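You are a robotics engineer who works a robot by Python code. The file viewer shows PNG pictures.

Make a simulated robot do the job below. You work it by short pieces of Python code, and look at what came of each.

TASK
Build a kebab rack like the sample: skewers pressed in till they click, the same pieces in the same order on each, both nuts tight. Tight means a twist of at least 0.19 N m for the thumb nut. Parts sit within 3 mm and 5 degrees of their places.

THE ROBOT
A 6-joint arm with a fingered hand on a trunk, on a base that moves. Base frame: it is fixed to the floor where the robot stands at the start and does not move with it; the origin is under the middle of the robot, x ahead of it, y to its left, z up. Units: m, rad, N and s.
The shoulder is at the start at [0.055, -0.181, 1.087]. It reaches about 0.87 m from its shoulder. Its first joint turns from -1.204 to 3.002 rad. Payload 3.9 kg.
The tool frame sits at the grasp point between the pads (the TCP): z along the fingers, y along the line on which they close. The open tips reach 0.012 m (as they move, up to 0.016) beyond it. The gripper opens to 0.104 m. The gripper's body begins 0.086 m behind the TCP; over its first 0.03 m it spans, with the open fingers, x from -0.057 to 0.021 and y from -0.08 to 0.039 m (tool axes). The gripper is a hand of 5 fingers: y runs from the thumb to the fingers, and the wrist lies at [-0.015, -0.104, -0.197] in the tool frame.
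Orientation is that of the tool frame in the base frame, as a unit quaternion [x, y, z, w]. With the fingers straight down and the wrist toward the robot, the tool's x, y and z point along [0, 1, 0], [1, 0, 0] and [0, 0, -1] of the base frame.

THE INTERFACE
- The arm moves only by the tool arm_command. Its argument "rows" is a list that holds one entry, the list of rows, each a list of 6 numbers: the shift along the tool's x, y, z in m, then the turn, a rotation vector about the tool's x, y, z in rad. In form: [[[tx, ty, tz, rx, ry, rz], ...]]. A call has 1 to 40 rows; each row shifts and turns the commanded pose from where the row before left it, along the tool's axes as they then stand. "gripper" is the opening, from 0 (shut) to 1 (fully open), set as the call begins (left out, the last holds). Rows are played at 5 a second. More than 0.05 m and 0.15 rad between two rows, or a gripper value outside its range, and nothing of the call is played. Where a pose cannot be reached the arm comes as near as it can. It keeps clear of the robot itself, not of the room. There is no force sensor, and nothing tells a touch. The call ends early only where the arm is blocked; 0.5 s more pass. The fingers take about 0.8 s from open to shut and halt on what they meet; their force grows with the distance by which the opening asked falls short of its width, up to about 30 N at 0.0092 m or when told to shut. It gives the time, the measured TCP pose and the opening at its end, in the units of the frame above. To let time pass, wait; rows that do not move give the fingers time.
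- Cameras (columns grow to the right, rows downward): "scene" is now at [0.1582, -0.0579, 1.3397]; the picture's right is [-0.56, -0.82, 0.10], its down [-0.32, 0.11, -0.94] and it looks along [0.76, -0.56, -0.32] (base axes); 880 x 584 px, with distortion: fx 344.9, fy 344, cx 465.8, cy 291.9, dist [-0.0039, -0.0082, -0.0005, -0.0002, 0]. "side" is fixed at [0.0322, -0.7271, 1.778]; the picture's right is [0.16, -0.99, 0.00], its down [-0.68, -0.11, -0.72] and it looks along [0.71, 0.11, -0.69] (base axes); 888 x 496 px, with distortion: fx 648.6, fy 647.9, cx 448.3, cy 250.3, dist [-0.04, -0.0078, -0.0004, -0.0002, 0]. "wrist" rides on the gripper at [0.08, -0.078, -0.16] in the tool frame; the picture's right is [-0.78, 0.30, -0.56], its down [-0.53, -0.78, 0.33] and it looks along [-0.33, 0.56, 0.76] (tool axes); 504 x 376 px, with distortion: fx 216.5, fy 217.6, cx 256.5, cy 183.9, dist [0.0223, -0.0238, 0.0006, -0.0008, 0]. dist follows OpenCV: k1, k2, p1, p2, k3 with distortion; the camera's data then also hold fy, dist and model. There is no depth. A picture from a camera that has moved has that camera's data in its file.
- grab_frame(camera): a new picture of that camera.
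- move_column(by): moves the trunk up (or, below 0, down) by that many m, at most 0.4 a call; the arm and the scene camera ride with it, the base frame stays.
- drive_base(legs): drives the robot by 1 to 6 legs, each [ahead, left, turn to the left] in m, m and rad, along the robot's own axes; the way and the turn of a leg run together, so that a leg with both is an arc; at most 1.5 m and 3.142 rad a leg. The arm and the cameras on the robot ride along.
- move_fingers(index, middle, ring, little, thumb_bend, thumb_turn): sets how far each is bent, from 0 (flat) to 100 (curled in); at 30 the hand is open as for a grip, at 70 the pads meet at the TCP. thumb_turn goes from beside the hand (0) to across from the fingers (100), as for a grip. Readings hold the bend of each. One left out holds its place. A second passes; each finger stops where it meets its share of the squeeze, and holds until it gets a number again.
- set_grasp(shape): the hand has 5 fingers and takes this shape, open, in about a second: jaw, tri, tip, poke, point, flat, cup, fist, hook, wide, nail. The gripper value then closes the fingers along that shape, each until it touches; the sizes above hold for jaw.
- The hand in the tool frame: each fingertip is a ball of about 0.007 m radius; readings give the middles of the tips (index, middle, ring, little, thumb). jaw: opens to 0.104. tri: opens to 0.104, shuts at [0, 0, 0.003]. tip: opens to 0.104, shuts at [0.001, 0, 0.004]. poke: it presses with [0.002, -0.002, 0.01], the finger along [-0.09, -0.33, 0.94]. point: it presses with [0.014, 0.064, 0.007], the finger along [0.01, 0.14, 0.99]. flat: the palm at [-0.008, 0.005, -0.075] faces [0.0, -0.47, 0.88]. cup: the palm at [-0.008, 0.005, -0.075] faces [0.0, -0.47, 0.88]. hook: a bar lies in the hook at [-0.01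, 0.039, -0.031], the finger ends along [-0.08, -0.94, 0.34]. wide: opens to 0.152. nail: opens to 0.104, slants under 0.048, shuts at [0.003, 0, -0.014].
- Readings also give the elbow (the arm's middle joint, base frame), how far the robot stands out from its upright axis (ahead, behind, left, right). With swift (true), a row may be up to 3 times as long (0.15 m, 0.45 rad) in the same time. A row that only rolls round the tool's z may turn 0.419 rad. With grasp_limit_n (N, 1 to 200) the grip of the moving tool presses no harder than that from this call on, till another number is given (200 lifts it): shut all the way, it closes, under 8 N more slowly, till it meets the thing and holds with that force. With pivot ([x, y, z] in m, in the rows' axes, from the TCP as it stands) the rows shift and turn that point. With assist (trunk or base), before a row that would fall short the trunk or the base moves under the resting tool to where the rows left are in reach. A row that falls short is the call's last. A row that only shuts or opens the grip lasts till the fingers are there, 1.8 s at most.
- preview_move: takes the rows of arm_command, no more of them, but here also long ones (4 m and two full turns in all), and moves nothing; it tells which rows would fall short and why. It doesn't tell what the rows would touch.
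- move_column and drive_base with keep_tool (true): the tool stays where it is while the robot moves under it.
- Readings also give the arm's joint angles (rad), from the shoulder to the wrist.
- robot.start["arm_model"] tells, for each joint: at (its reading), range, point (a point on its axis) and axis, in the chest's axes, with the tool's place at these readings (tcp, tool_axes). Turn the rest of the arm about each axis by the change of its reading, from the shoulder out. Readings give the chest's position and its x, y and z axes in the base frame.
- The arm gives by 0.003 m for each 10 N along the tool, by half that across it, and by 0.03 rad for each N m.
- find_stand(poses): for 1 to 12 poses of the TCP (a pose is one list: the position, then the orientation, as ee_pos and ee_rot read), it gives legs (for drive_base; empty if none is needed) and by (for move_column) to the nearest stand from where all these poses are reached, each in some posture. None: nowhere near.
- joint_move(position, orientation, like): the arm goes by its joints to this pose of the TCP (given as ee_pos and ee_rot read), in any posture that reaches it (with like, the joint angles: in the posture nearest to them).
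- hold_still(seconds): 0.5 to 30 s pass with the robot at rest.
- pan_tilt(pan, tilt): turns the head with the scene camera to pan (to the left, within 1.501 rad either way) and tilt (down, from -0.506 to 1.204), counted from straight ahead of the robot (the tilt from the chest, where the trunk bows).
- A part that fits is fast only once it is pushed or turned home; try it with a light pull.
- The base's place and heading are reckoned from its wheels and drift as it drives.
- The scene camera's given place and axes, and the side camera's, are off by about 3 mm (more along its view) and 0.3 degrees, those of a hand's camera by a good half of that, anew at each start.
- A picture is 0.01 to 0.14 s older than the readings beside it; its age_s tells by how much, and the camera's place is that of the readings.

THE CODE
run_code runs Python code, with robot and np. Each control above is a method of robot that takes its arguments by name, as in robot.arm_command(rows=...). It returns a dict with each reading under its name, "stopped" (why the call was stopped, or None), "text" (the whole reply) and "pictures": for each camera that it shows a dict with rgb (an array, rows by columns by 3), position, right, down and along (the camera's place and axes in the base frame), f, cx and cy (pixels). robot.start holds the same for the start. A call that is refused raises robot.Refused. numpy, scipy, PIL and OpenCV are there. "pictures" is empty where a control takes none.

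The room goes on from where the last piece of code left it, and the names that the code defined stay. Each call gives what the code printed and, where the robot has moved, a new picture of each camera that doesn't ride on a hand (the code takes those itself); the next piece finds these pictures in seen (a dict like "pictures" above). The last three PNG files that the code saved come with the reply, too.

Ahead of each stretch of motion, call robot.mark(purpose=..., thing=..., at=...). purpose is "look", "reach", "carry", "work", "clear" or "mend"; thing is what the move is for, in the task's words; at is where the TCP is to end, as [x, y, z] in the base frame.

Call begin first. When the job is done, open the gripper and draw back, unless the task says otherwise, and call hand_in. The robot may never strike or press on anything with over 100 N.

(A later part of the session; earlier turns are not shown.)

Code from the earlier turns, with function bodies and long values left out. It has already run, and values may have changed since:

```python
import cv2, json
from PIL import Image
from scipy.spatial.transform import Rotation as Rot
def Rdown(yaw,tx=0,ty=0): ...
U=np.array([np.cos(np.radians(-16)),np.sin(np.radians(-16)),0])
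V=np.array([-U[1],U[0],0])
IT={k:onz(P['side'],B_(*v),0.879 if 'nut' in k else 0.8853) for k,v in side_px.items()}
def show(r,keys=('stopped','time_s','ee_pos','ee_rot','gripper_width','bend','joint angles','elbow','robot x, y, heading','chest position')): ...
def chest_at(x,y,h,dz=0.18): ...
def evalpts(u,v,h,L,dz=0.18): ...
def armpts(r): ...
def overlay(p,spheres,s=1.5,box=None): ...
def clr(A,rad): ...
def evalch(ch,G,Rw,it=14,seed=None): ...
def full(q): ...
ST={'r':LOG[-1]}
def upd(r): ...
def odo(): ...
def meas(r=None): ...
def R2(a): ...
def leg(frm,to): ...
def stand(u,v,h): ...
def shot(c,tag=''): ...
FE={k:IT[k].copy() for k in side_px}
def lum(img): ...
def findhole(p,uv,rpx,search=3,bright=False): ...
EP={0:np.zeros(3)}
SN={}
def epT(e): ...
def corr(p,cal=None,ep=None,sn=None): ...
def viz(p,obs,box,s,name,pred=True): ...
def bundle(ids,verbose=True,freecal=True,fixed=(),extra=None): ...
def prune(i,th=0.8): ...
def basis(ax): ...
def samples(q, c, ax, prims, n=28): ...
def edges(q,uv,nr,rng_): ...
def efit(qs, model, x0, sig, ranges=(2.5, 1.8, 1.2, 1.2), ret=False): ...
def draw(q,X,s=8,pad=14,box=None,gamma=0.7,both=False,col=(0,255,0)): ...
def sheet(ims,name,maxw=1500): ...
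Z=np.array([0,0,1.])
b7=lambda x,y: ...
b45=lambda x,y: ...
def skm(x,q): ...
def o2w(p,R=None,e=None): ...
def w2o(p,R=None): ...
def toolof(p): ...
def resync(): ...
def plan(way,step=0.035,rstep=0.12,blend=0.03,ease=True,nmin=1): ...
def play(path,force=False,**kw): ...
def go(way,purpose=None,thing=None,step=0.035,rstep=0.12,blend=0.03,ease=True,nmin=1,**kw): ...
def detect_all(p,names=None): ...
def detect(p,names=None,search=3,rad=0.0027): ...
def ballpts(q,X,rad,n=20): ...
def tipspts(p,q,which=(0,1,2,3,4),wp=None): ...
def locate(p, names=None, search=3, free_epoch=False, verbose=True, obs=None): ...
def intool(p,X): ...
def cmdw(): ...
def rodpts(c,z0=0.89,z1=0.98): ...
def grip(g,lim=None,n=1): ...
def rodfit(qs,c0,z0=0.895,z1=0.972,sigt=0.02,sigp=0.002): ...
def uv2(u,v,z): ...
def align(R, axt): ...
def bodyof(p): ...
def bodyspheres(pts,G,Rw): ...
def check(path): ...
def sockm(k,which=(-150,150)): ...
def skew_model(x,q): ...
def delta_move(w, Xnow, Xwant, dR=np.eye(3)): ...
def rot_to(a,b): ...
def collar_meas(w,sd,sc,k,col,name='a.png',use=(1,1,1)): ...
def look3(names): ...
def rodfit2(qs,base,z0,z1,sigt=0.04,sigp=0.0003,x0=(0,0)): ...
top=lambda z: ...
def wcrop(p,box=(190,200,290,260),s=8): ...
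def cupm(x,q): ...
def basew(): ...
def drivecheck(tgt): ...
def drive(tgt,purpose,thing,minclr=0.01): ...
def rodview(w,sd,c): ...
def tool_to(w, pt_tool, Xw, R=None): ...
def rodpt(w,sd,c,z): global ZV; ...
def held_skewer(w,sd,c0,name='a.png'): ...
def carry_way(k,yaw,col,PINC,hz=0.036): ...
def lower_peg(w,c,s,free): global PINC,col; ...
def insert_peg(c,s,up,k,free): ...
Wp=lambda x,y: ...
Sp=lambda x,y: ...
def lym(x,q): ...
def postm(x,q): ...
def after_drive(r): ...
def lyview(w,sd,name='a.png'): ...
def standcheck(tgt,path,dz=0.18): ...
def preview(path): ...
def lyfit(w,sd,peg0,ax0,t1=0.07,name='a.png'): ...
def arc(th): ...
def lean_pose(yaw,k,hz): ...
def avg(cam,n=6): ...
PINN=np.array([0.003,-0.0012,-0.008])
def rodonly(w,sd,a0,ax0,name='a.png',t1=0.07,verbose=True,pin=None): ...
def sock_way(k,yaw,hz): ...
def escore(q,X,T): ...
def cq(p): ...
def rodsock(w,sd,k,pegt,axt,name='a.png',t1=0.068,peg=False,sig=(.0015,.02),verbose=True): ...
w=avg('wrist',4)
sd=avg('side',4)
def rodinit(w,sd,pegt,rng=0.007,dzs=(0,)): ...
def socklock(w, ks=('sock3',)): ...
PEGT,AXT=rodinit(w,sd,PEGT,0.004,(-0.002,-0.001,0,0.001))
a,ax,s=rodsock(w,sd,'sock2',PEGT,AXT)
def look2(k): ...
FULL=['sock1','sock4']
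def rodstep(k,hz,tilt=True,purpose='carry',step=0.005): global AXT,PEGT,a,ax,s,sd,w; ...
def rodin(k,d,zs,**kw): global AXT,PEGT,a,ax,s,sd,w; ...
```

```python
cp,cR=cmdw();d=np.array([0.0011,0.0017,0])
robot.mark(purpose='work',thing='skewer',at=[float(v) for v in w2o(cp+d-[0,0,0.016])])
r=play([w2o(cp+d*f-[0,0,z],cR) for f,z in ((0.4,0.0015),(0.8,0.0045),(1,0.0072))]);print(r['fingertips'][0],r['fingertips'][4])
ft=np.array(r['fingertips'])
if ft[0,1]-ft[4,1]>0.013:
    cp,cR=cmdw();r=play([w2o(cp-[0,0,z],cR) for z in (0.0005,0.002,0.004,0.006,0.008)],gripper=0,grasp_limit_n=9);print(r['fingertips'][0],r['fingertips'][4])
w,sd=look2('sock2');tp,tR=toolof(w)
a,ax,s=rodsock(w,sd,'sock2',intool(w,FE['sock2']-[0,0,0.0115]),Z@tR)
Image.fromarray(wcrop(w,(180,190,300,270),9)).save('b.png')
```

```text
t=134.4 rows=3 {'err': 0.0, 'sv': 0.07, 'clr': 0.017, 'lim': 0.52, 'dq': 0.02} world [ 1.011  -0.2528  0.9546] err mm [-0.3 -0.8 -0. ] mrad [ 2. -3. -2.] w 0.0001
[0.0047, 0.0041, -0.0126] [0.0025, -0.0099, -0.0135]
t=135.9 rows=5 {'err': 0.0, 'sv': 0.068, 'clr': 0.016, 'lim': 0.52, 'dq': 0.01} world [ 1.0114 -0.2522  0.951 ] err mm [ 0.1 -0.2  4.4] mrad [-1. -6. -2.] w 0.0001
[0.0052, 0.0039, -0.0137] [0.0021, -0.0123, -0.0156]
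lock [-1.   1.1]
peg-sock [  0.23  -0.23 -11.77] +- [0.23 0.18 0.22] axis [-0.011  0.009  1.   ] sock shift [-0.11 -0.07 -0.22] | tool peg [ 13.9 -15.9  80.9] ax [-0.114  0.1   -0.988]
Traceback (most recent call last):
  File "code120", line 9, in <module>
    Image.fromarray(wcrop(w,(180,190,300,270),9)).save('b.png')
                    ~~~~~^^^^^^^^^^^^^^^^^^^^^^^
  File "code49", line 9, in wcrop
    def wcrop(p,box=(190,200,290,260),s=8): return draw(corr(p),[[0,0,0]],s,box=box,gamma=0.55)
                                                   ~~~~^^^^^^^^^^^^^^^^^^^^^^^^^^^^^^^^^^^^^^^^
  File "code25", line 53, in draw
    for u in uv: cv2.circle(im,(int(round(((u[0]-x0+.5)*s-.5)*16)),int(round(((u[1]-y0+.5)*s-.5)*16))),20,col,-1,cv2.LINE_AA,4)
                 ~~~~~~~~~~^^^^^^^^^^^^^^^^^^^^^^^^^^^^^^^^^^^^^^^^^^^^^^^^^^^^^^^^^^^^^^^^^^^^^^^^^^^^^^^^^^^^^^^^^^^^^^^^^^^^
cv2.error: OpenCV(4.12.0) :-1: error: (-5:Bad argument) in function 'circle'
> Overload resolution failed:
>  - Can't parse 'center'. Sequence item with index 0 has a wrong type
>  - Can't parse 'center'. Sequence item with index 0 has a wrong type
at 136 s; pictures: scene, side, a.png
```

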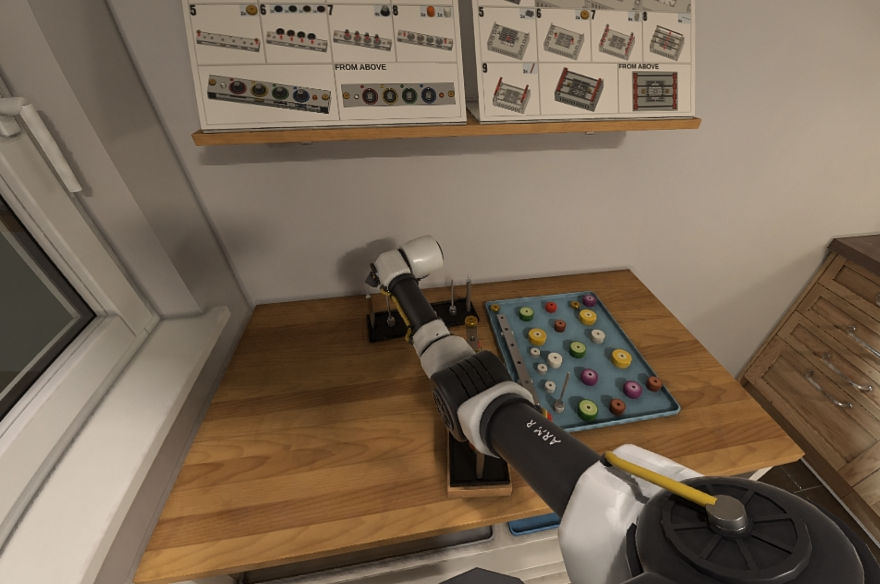

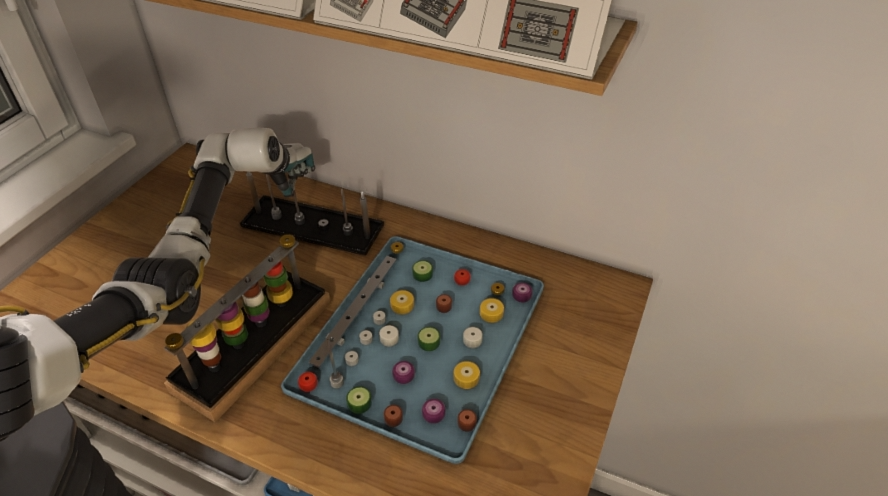

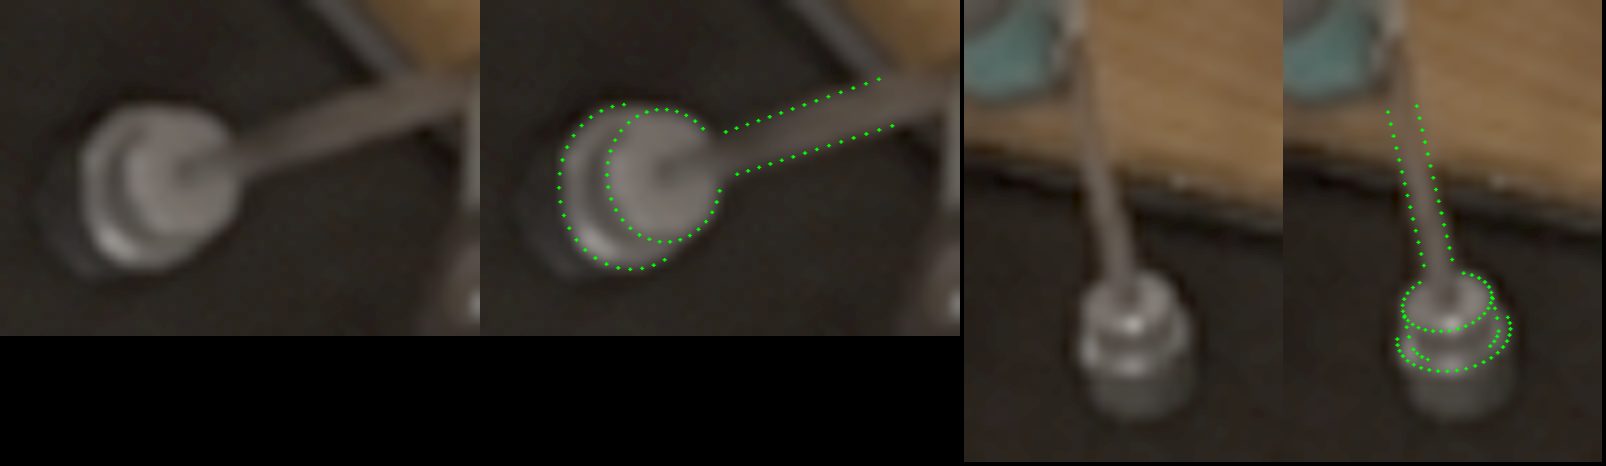

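```python
def wcrop(p,box=(190,200,290,260),s=8,gamma=0.55):
    x0,y0,x1,y1=box;im=cv2.resize(p['rgb'][y0:y1,x0:x1],None,fx=s,fy=s,interpolation=cv2.INTER_CUBIC);return ((im/255.)**gamma*255).astype(np.uint8)
cp,cR=cmdw()
robot.mark(purpose='work',thing='skewer',at=[float(v) for v in w2o(cp+[0,0,0.0125])])
r=play([w2o(cp+[0,0,z],cR) for z in (0.003,0.007,0.010,0.0125)],gripper=0,grasp_limit_n=5);print(r['fingertips'][0],r['fingertips'][4])
w,sd=look2('sock2');tp,tR=toolof(w)
a,ax,s=rodsock(w,sd,'sock2',intool(w,FE['sock2']-[0,0,0.0115]),Z@tR)
Image.fromarray(wcrop(w,(180,190,300,270),9)).save('b.png')
```

```text
t=137.1 rows=4 {'err': 0.0, 'sv': 0.066, 'clr': 0.02, 'lim': 0.52, 'dq': 0.03} world [ 1.0108 -0.2518  0.9569] err mm [-0.5  0.2 -2.2] mrad [-1. -0. -3.] w 0.0001
[0.0038, 0.0047, -0.013] [0.0034, -0.0121, -0.0139]
lock [0.2 1. ]
peg-sock [  0.45  -0.26 -11.5 ] +- [0.23 0.19 0.24] axis [-0.017  0.007  1.   ] sock shift [-0.08 -0.05 -0.25] | tool peg [ 14.8 -15.3  86.7] ax [-0.115  0.087 -0.99 ]
at 137 s; pictures: scene, side, a.png, b.png
```

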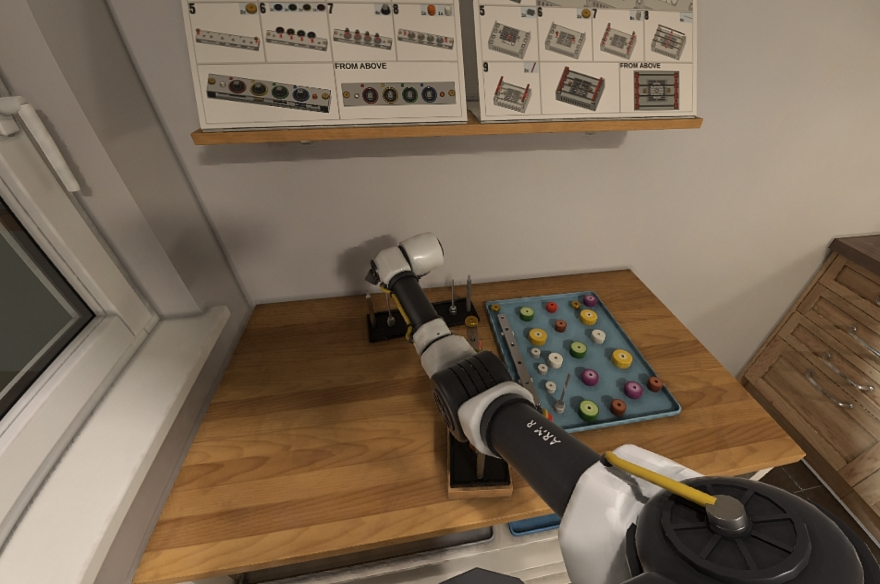

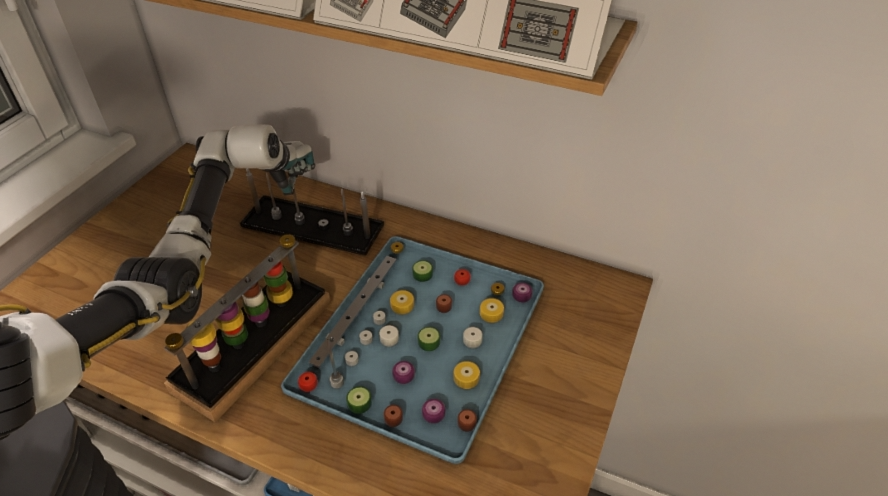

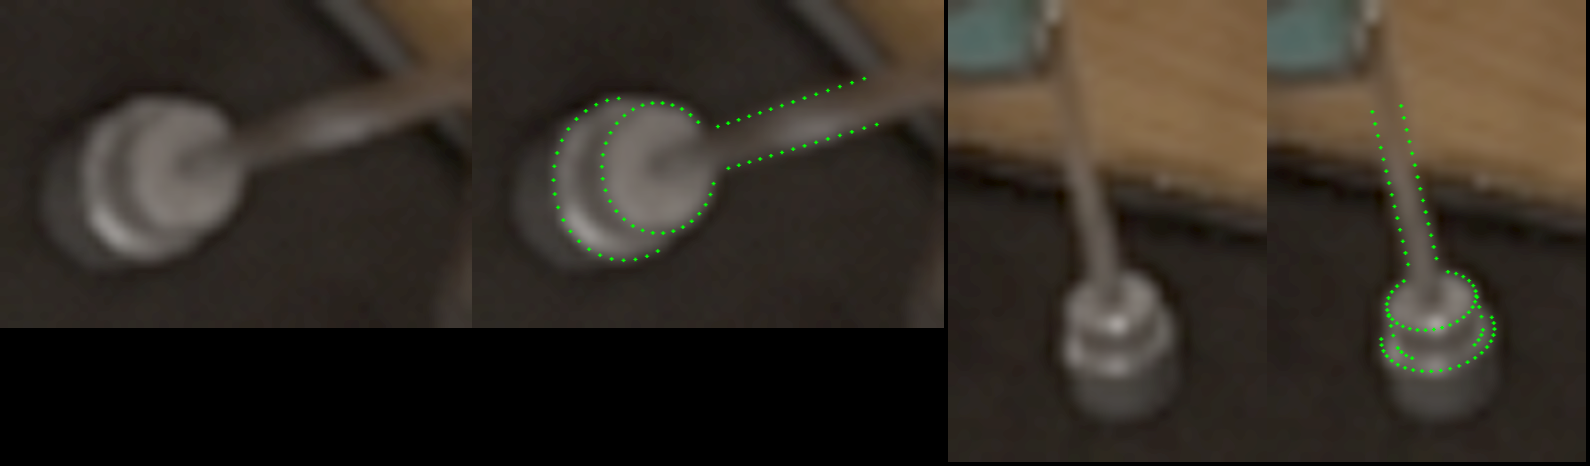

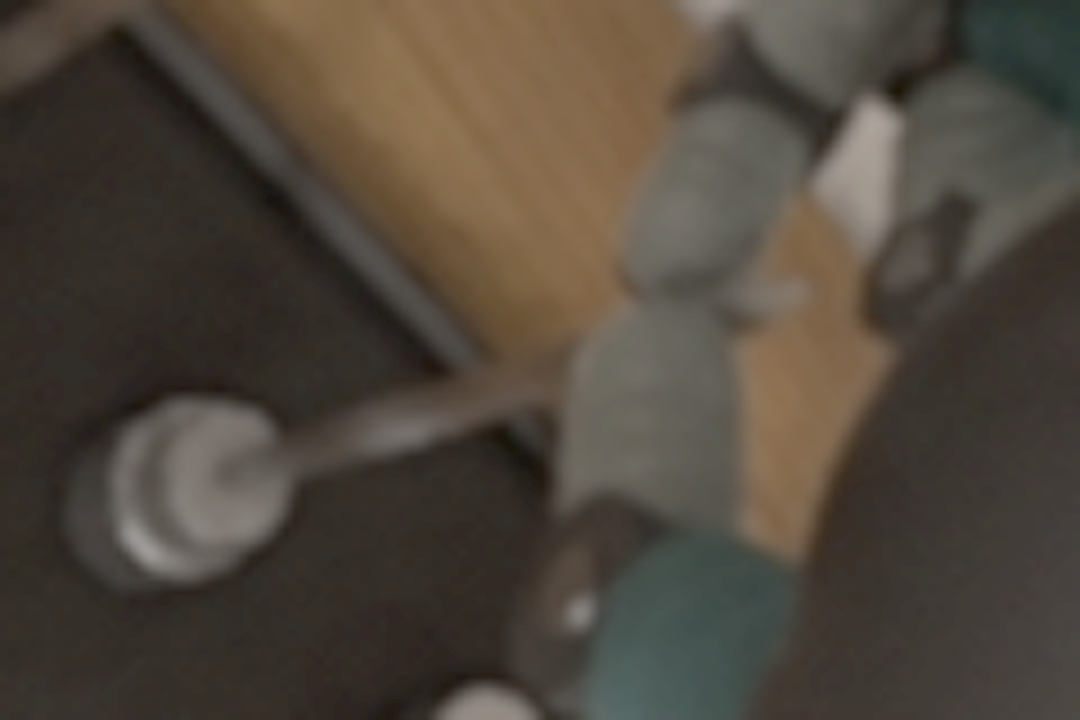

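```python
FULL=['sock1','sock2','sock4']
cp,cR=cmdw()
way=[(cp+[0,0,0.04],cR),(uv2(1.035,0.0,1.03),Rdown(5))]
robot.mark(purpose='clear',thing='skewer',at=[float(v) for v in w2o(way[-1][0])])
path=[w2o(cp,cR)]+plan([w2o(*a_) for a_ in way],step=0.03,blend=0.015);print(check(path))
r=play(path,gripper=0.2)
wtip2=avg('wrist',3);sdtip2=avg('side',3)
b=basew();tg=np.r_[b[:2],np.radians(8-16)];c,G,Rw=drivecheck(tg);print(c,G[-1]@U,G[-1]@V)
sc=drive(tg,'reach','skewer')
Rg=Rdown(-42);hov=np.r_[IT['sk1'][:2],0.995]-Rg@np.r_[PINN[:2],0]
way=[(hov+[0.04,-0.03,0.02],Rg),(hov,Rg)];path=plan([w2o(*a_) for a_ in way],step=0.04);print(check(path),check([w2o(hov-[0,0,0.045],Rg)]))
robot.mark(purpose='reach',thing='skewer',at=[float(v) for v in w2o(hov)])
r=play(path,gripper=0.14)
w=shot('wrist');locate(w,free_epoch=True);sd=shot('side')
rodview(w,sd,IT['sk1']);X=rodpt(w,sd,IT['sk1'],0.959);print(X,(intool(w,X)-PINN)*1e3);show(r,('bend','fingertips'))
```

```text
{'err': 0.0, 'sv': 0.067, 'clr': 0.016, 'lim': 0.52, 'dq': 0.09}
t=139.4 rows=6 {'err': 0.0, 'sv': 0.067, 'clr': 0.016, 'lim': 0.52, 'dq': 0.09} world [ 0.9959 -0.2855  1.0295] err mm [ 1.  -0.2 -0.5] mrad [-0. -0. -2.] w 0.0207
0.056 0.9899910000263407 -0.2312328589975933
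shot 185: n=8 med=0.10 sn [-0.1 -0.4  0.  -0.  -0.   0.1] ep [-1.9  1.9  2.9] out ['purpleM']
t=140.9 drive [ 0.     0.    -0.305] clr 0.056 base u,v,h 0.2559 0.0265 7.92 tcp [ 0.8898 -0.4984  1.0294]
{'err': 0.0, 'sv': 0.052, 'clr': 0.083, 'lim': 0.15, 'dq': 0.23} {'err': 0.0, 'sv': 0.061, 'clr': 0.095, 'lim': 0.3, 'dq': 1.22}
t=143.8 rows=9 {'err': 0.0, 'sv': 0.052, 'clr': 0.083, 'lim': 0.15, 'dq': 0.23} world [ 0.6183 -0.4445  0.9935] err mm [-4.2 -1.2 -1.5] mrad [ 7. -6.  6.] w 0.0141
shot 186: n=12 med=0.14 sn [-0.3 -0.9  0.  -0.  -0.   0.2] ep [-1.6 -0.8  4.9] out ['greenN', 'purpleF']
[ 0.6232 -0.4409  0.959 ] [ 2.996  -0.3213 43.692 ]
bend: [73.0, 93.0, 95.0, 96.0, 50.0, 100.0]; fingertips: [[0.0036, 0.0161, -0.0125], [-0.0085, -0.004, -0.0466], [-0.0257, -0.0066, -0.0546], [-0.0359, -0.0075, -0.0615], [0.0022, -0.0147, -0.014]]
at 144 s; pictures: scene, side, a.png
```

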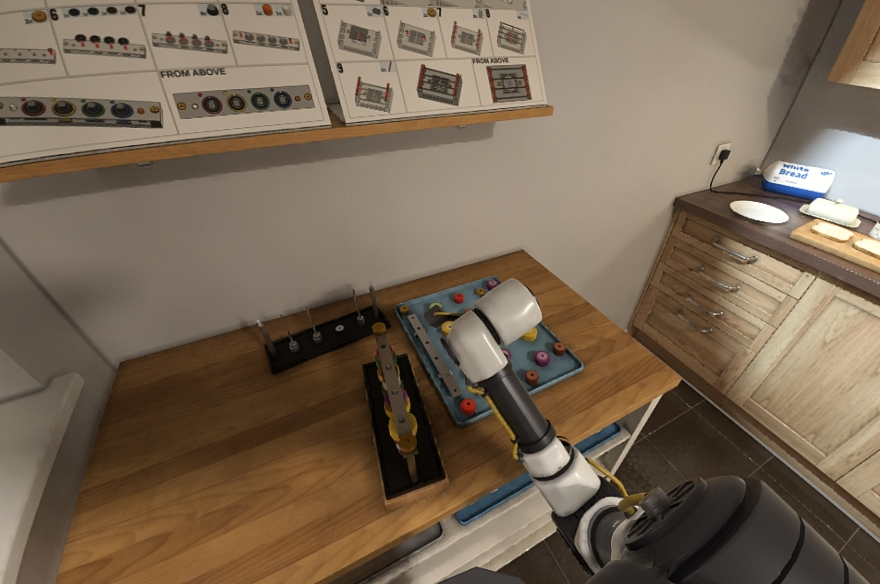

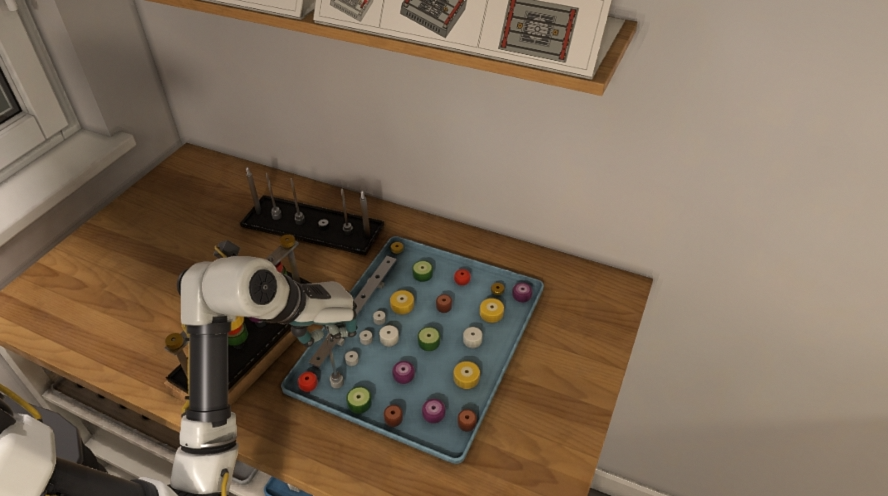

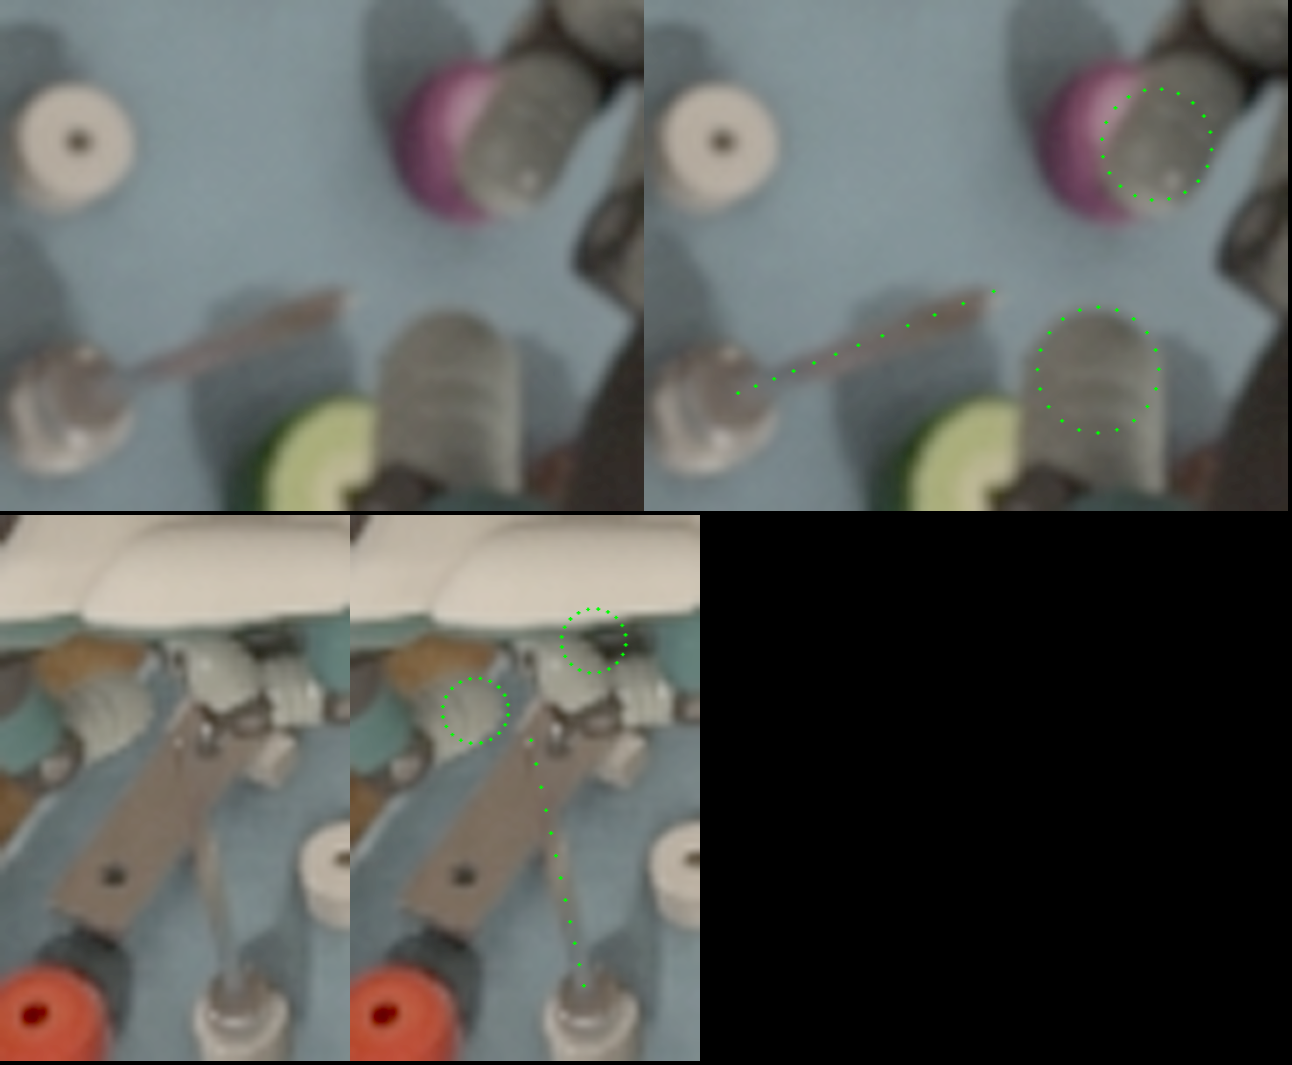

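```python
PINN=np.array([0.0031,-0.002,-0.008])
path=plan([w2o(X-Rg@PINN,Rg)],step=0.018);robot.mark(purpose='reach',thing='skewer',at=[float(v) for v in path[-1][0]])
r=play(path+path[-1:])
w=shot('wrist');locate(w);sd=shot('side');X2=rodpt(w,sd,IT['sk1'],0.959);e=intool(w,(X+X2)/2)-PINN;print(X2,'off',e*1e3)
rodview(w,sd,IT['sk1'])
if abs(e[0])<0.0009 and abs(e[1])<0.002:
    r=grip(0,5);ft=np.array(r['fingertips']);sep=ft[0,1]-ft[4,1];print('sep',sep)
```

```text
t=145.3 rows=5 {'err': 0.0, 'sv': 0.054, 'clr': 0.097, 'lim': 0.17, 'dq': 0.05} world [ 0.6205 -0.4443  0.9491] err mm [-2.1  0.2 -1.9] mrad [ 5.  2. -1.] w 0.0141
shot 188: n=13 med=0.14 sn [ 0.3 -2.1  2.7  0.5  0.7  0.5] ep [-1.6 -0.8  4.9] out []
[ 0.6231 -0.4406  0.959 ] off [ 1.6556  1.2746 -2.0217]
at 145 s; pictures: scene, side, a.png
```

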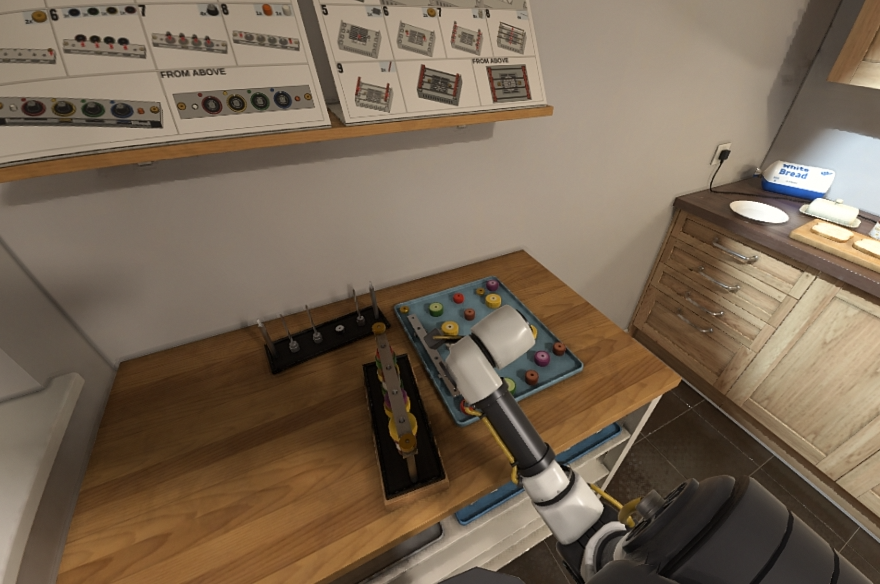

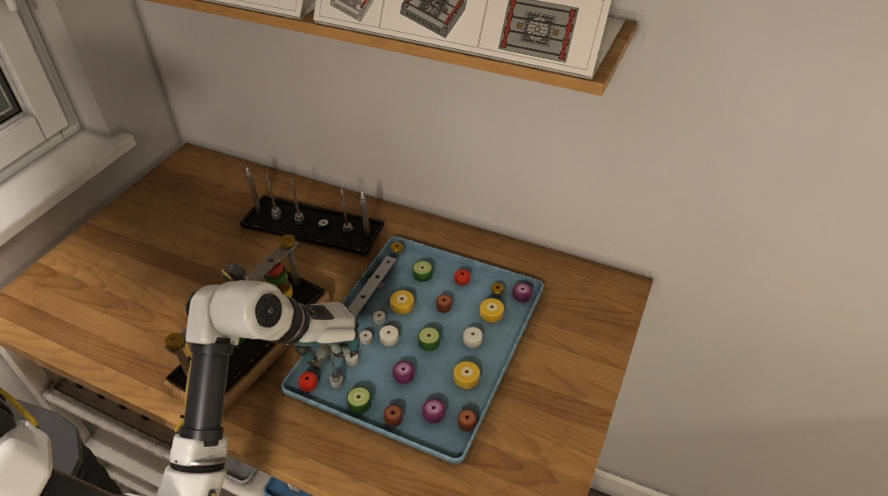

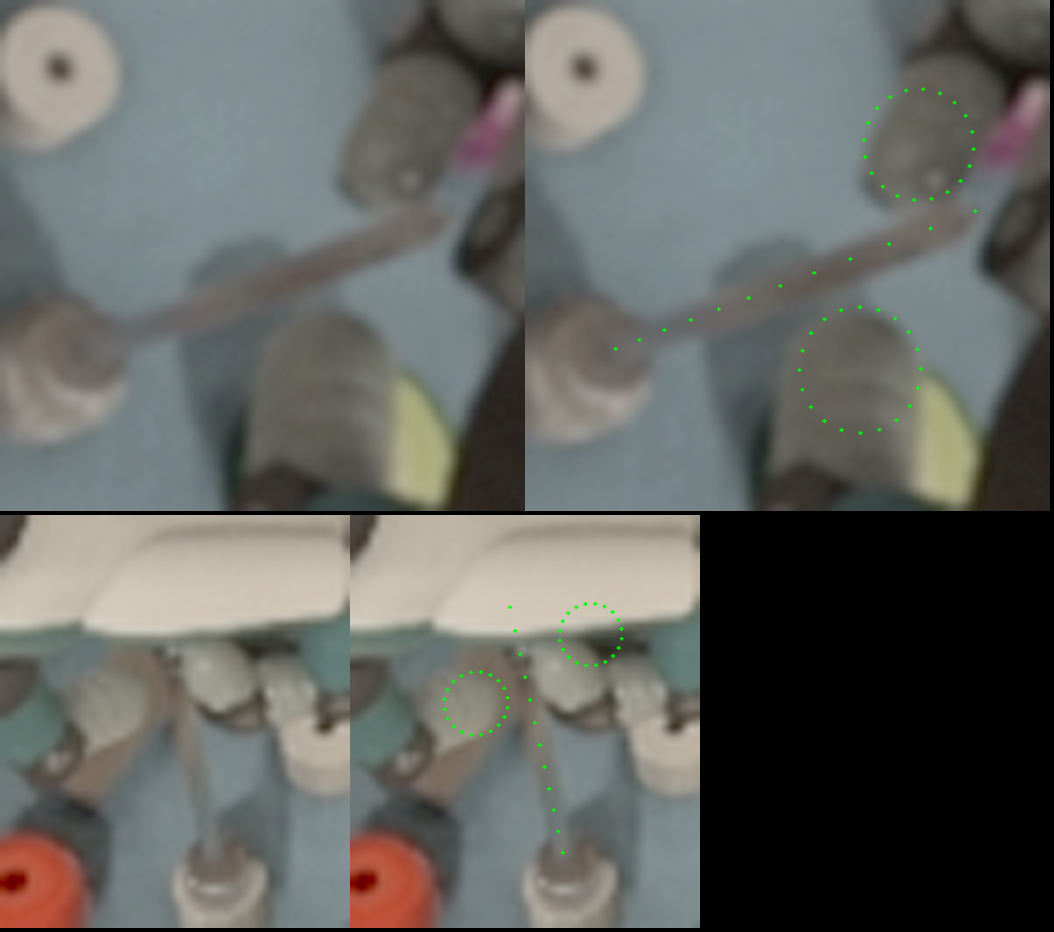

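```python
X=(X+X2)/2;cp,cR=cmdw();tp,tR=toolof(w);p1=cp+tR@np.array([0.0013,0.0008,-0.001])
r=play([w2o(p1,cR)]*2)
w=shot('wrist');locate(w);e=intool(w,X)-PINN;print('off',e*1e3)
if abs(e[0])<0.0011 and abs(e[1])<0.002:
    r=grip(0,5);ft=np.array(r['fingertips']);sep=ft[0,1]-ft[4,1];print('sep',sep)
    if sep>0.0135:
        w0=shot('wrist');cp,cR=cmdw();robot.mark(purpose='carry',thing='skewer',at=[float(a) for a in w2o(cp+[0,0,0.045])])
        r=play([w2o(cp+[0,0,z],cR) for z in (0.002,0.006)]);ft=np.array(r['fingertips']);sep=ft[0,1]-ft[4,1];print('sep',sep,ft[[0,4]])
        w=shot('wrist');sheet([wcrop(w0,(190,190,295,265),7),wcrop(w,(190,190,295,265),7)],'a.png',1900)
```

```text
t=145.7 rows=2 {'err': 0.0, 'sv': 0.062, 'clr': 0.097, 'lim': 0.29, 'dq': 0.01} world [ 0.6212 -0.4431  0.9499] err mm [-2.9  1.  -2.1] mrad [ 3.  3. -1.] w 0.0141
shot 190: n=12 med=0.13 sn [ 1.  -1.6  0.4  0.1  1.6  0.3] ep [-1.6 -0.8  4.9] out []
off [-0.1321  0.0679  0.218 ]
t 147.0 w 0.0032 [76.0, 96.0, 98.0, 99.0, 50.0, 100.0] [[0.0048, 0.0061, -0.0134], [-0.0093, -0.004, -0.051], [-0.025, -0.0073, -0.0582], [-0.0364, -0.008, -0.065], [0.0032, -0.0107, -0.016]]
sep 0.0168
t=148.2 rows=2 {'err': 0.0, 'sv': 0.06, 'clr': 0.099, 'lim': 0.27, 'dq': 0.02} world [ 0.6204 -0.4447  0.9573] err mm [-3.7 -0.6 -0.7] mrad [ 1.  3. -1.] w 0.0008
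sep 0.0158 [[ 0.0033  0.005  -0.0122]
 [ 0.0031 -0.0108 -0.0152]]
at 148 s; pictures: scene, side, a.png
```

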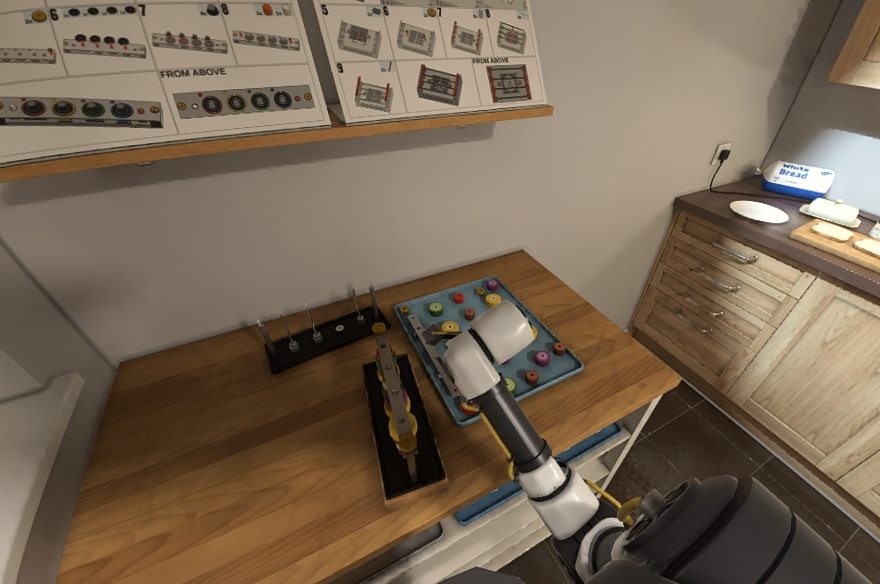

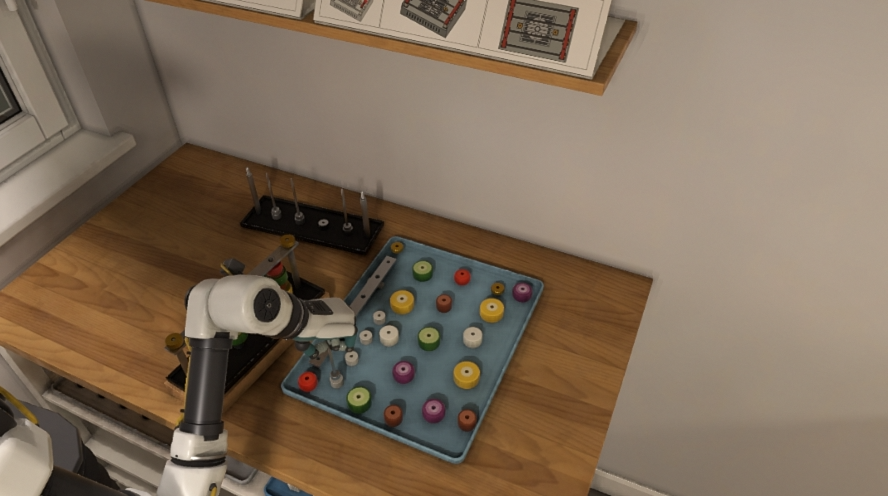

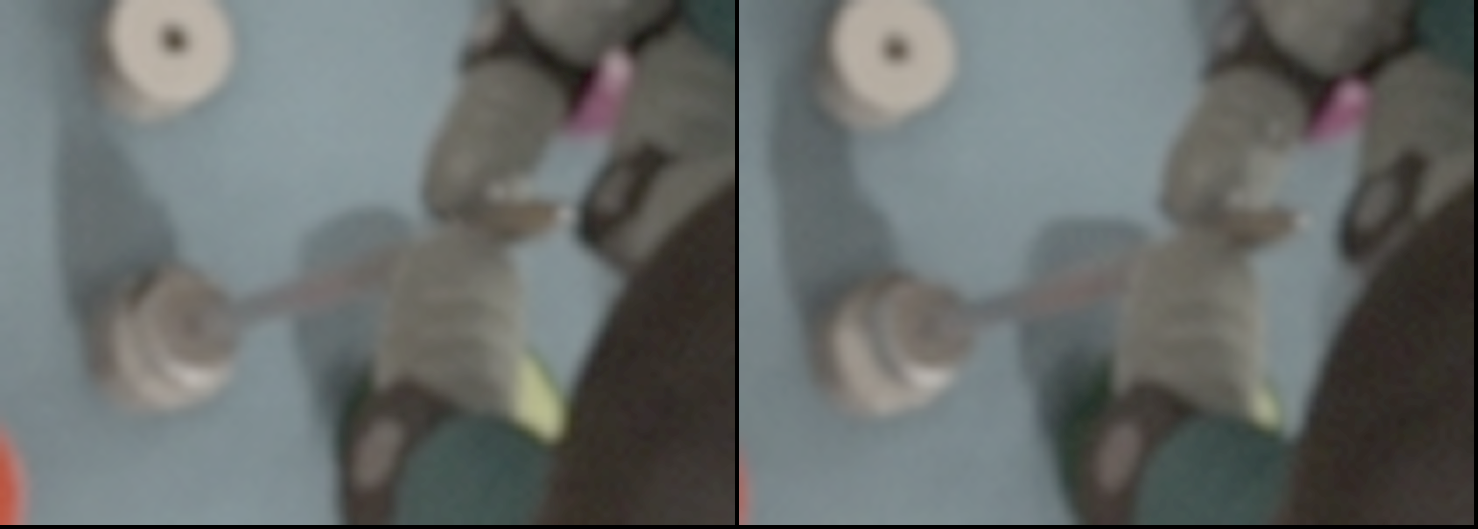

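```python
def pre_turn(P_after,yaw_after,h_new):
    # pose before a turn on the spot that ends at P_after
    b=basew();dh=np.radians(h_new-16)-b[2];Rz=Rot.from_rotvec([0,0,-dh]).as_matrix();b0=np.r_[b[:2],0]
    return Rz@(np.array(P_after)-b0)+b0,Rdown(yaw_after-np.degrees(dh))
cp,cR=cmdw();P1,R1=pre_turn(uv2(1.0,-0.13,1.035),-5,25.5)
way=[(cp+[0,0,0.05],cR),(P1,R1)]
robot.mark(purpose='carry',thing='skewer',at=[float(a) for a in w2o(way[-1][0])])
path=[w2o(cp+[0,0,z],cR) for z in (0.004,0.011,0.022)]
sv_=ST['cmd'];ST['cmd']=path[-1];path+=plan([w2o(*a) for a in way],step=0.035,blend=0.02);ST['cmd']=sv_
print(check(path));r=play(path);show(r,('bend','fingertips'))
b=basew();tg=np.r_[b[:2],np.radians(25.5-16)];c,G,Rw=drivecheck(tg);print(c,G[-1]@U,G[-1]@V)
sc=drive(tg,'carry','skewer')
w=shot('wrist');locate(w);sd=shot('side')
PEGT,AXT=rodinit(w,sd,np.array([0.007,-0.008,0.083]),0.01)
tp,tR=toolof(w);a,ax=rodonly(w,sd,tp+tR@PEGT,tR@AXT)
PEGT=intool(w,a);AXT=ax@tR
def sock_way(k,yaw,hz):
    end,Rr=lean_pose(yaw,k,hz);v=end@V
    return [(uv2(1.022,-0.065,1.035),align(Rdown(yaw-3),-AXT)),(uv2(1.034,v-0.006,1.02),Rr),(end+[0,0,0.016],Rr),(end,Rr)]
for yaw in (5,10,15):
    way=sock_way('sock3',yaw,0.009);print(yaw,check(plan([w2o(*a_) for a_ in way])),check([w2o(way[-1][0]-[0,0,0.03],way[-1][1])]))
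```

```text
{'err': 0.0, 'sv': 0.053, 'clr': 0.106, 'lim': 0.13, 'dq': 0.16}
t=151.1 rows=12 {'err': 0.0, 'sv': 0.053, 'clr': 0.106, 'lim': 0.13, 'dq': 0.16} world [ 0.7876 -0.5839  1.0337] err mm [-0.9  2.1 -1.3] mrad [-2. -1.  3.] w 0.0
bend: [76.0, 100.0, 100.0, 100.0, 50.0, 100.0]; fingertips: [[0.0056, 0.0051, -0.0129], [-0.0088, -0.0032, -0.0567], [-0.0246, -0.0048, -0.0645], [-0.0369, -0.0059, -0.0688], [0.0034, -0.0099, -0.0145]]
0.061 0.9962889956985876 -0.12707643584208836
shot 193: n=10 med=0.18 sn [ 0.2 -0.1 -0.   0.   0.   0.1] ep [-0.6  1.1 -0.7] out ['brownN']
t=152.4 drive [0.    0.    0.305] clr 0.061 base u,v,h 0.2559 0.028 25.3 tcp [ 0.9255 -0.3979  1.0356]
shot 194: n=8 med=0.09 sn [ 1.7  0.2  1.8 -0.   0.2 -0.5] ep [-0.6  1.1 -0.7] out ['sock2']
init [(0.635, 4, -7, 0), (0.632, 4, -8, 0), (0.625, 3, -7, 0)]
peg [ 0.9121 -0.3867  0.9503] axis [ 0.103 -0.095  0.99 ] | tool peg [ 10.5 -15.   83.6] ax [-0.089  0.11  -0.99 ] at z=-14: [  1.8  -4.1 -14. ]
5 {'err': 0.0, 'sv': 0.076, 'clr': 0.015, 'lim': 0.54, 'dq': 0.11} {'err': 0.0, 'sv': 0.072, 'clr': 0.01, 'lim': 0.64, 'dq': 0.48}
10 {'err': 0.0, 'sv': 0.073, 'clr': 0.021, 'lim': 0.54, 'dq': 0.11} {'err': 0.0, 'sv': 0.069, 'clr': 0.015, 'lim': 0.65, 'dq': 0.47}
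15 {'err': 0.0, 'sv': 0.069, 'clr': 0.028, 'lim': 0.54, 'dq': 0.13} {'err': 0.0, 'sv': 0.064, 'clr': 0.023, 'lim': 0.67, 'dq': 0.47}
at 152 s; pictures: scene, side, a.png
```

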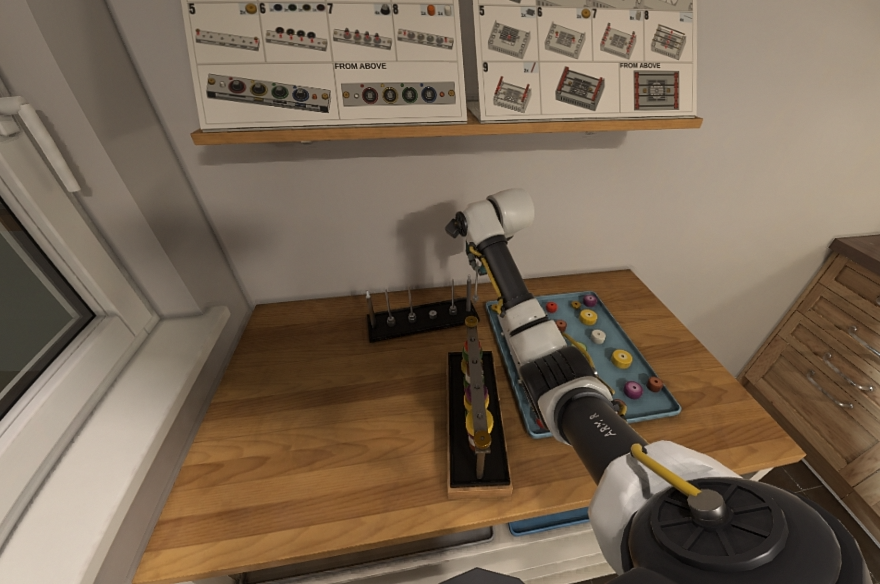

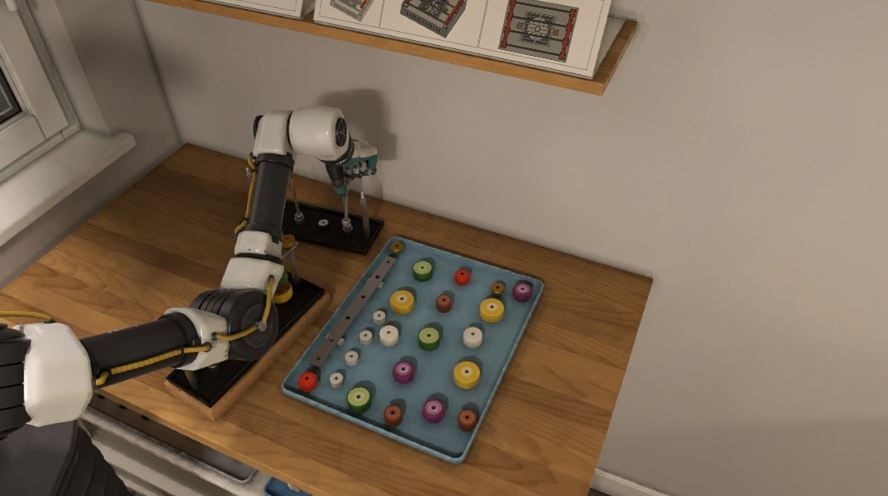

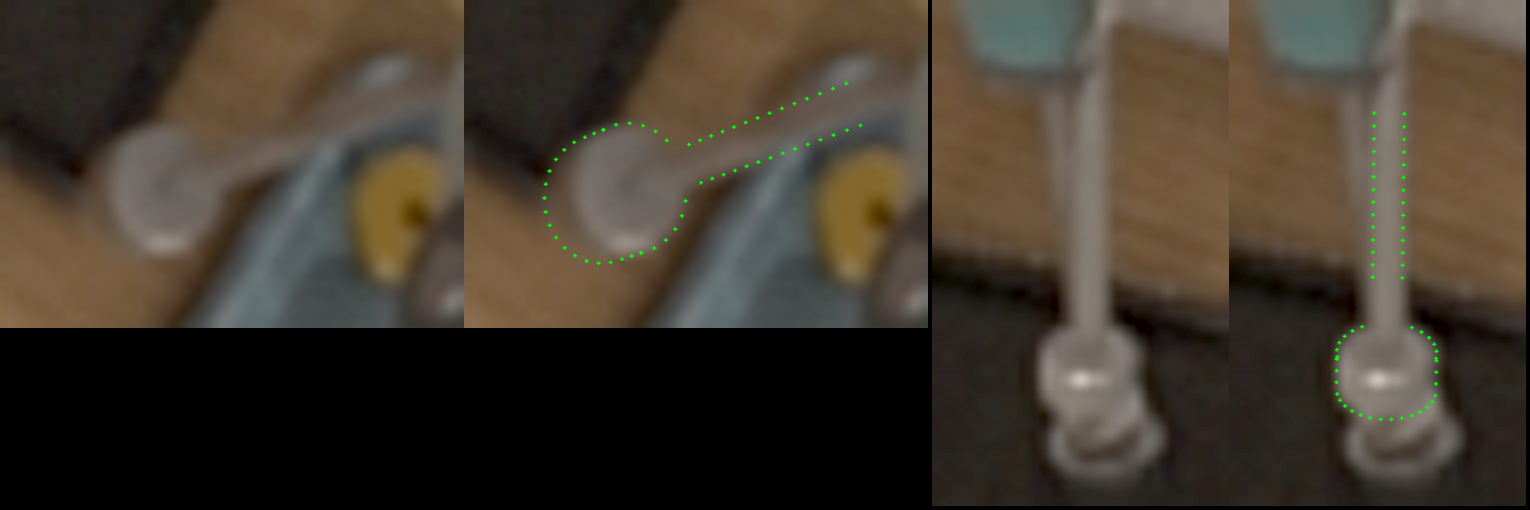

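```python
PEGT=np.array([0.0140,-0.0155,0.083]);AXT=np.array([-0.125,0.115,-0.985]);AXT/=np.linalg.norm(AXT)
way=sock_way('sock3',15,0.007);path=plan([w2o(*a_) for a_ in way],step=0.028,blend=0.02);print(check(path))
robot.mark(purpose='carry',thing='skewer',at=[float(v) for v in path[-1][0]])
r=play(path+path[-1:]);print(r['fingertips'][0],r['fingertips'][4])
w,sd=look2('sock3');PEGT,AXT=rodinit(w,sd,PEGT,0.006,(-0.001,0,0.001));a,ax,s=rodsock(w,sd,'sock3',PEGT,AXT)
Image.fromarray(cv2.resize(w['rgb'],None,fx=2.5,fy=2.5,interpolation=cv2.INTER_CUBIC)).save('b.png')
```

```text
{'err': 0.0, 'sv': 0.072, 'clr': 0.022, 'lim': 0.54, 'dq': 0.11}
t=154.9 rows=9 {'err': 0.0, 'sv': 0.072, 'clr': 0.022, 'lim': 0.54, 'dq': 0.11} world [ 1.0022 -0.3078  0.9721] err mm [-2.2 -0.6  0.2] mrad [-5. -4.  1.] w 0.0
[0.0053, 0.004, -0.0136] [0.0028, -0.0099, -0.0151]
lock [ 0.8 -1.3]
init [(0.736, 4, 2, 1), (0.735, 5, 2, 1), (0.735, 5, 1, 0)]
peg-sock [-0.1   3.55  6.17] +- [0.25 0.15 0.23] axis [-0.025 -0.024  0.999] sock shift [-0.    0.08 -0.1 ] | tool peg [ 18.2 -13.8  84. ] ax [-0.147  0.089 -0.985]
at 155 s; pictures: scene, side, a.png, b.png
```

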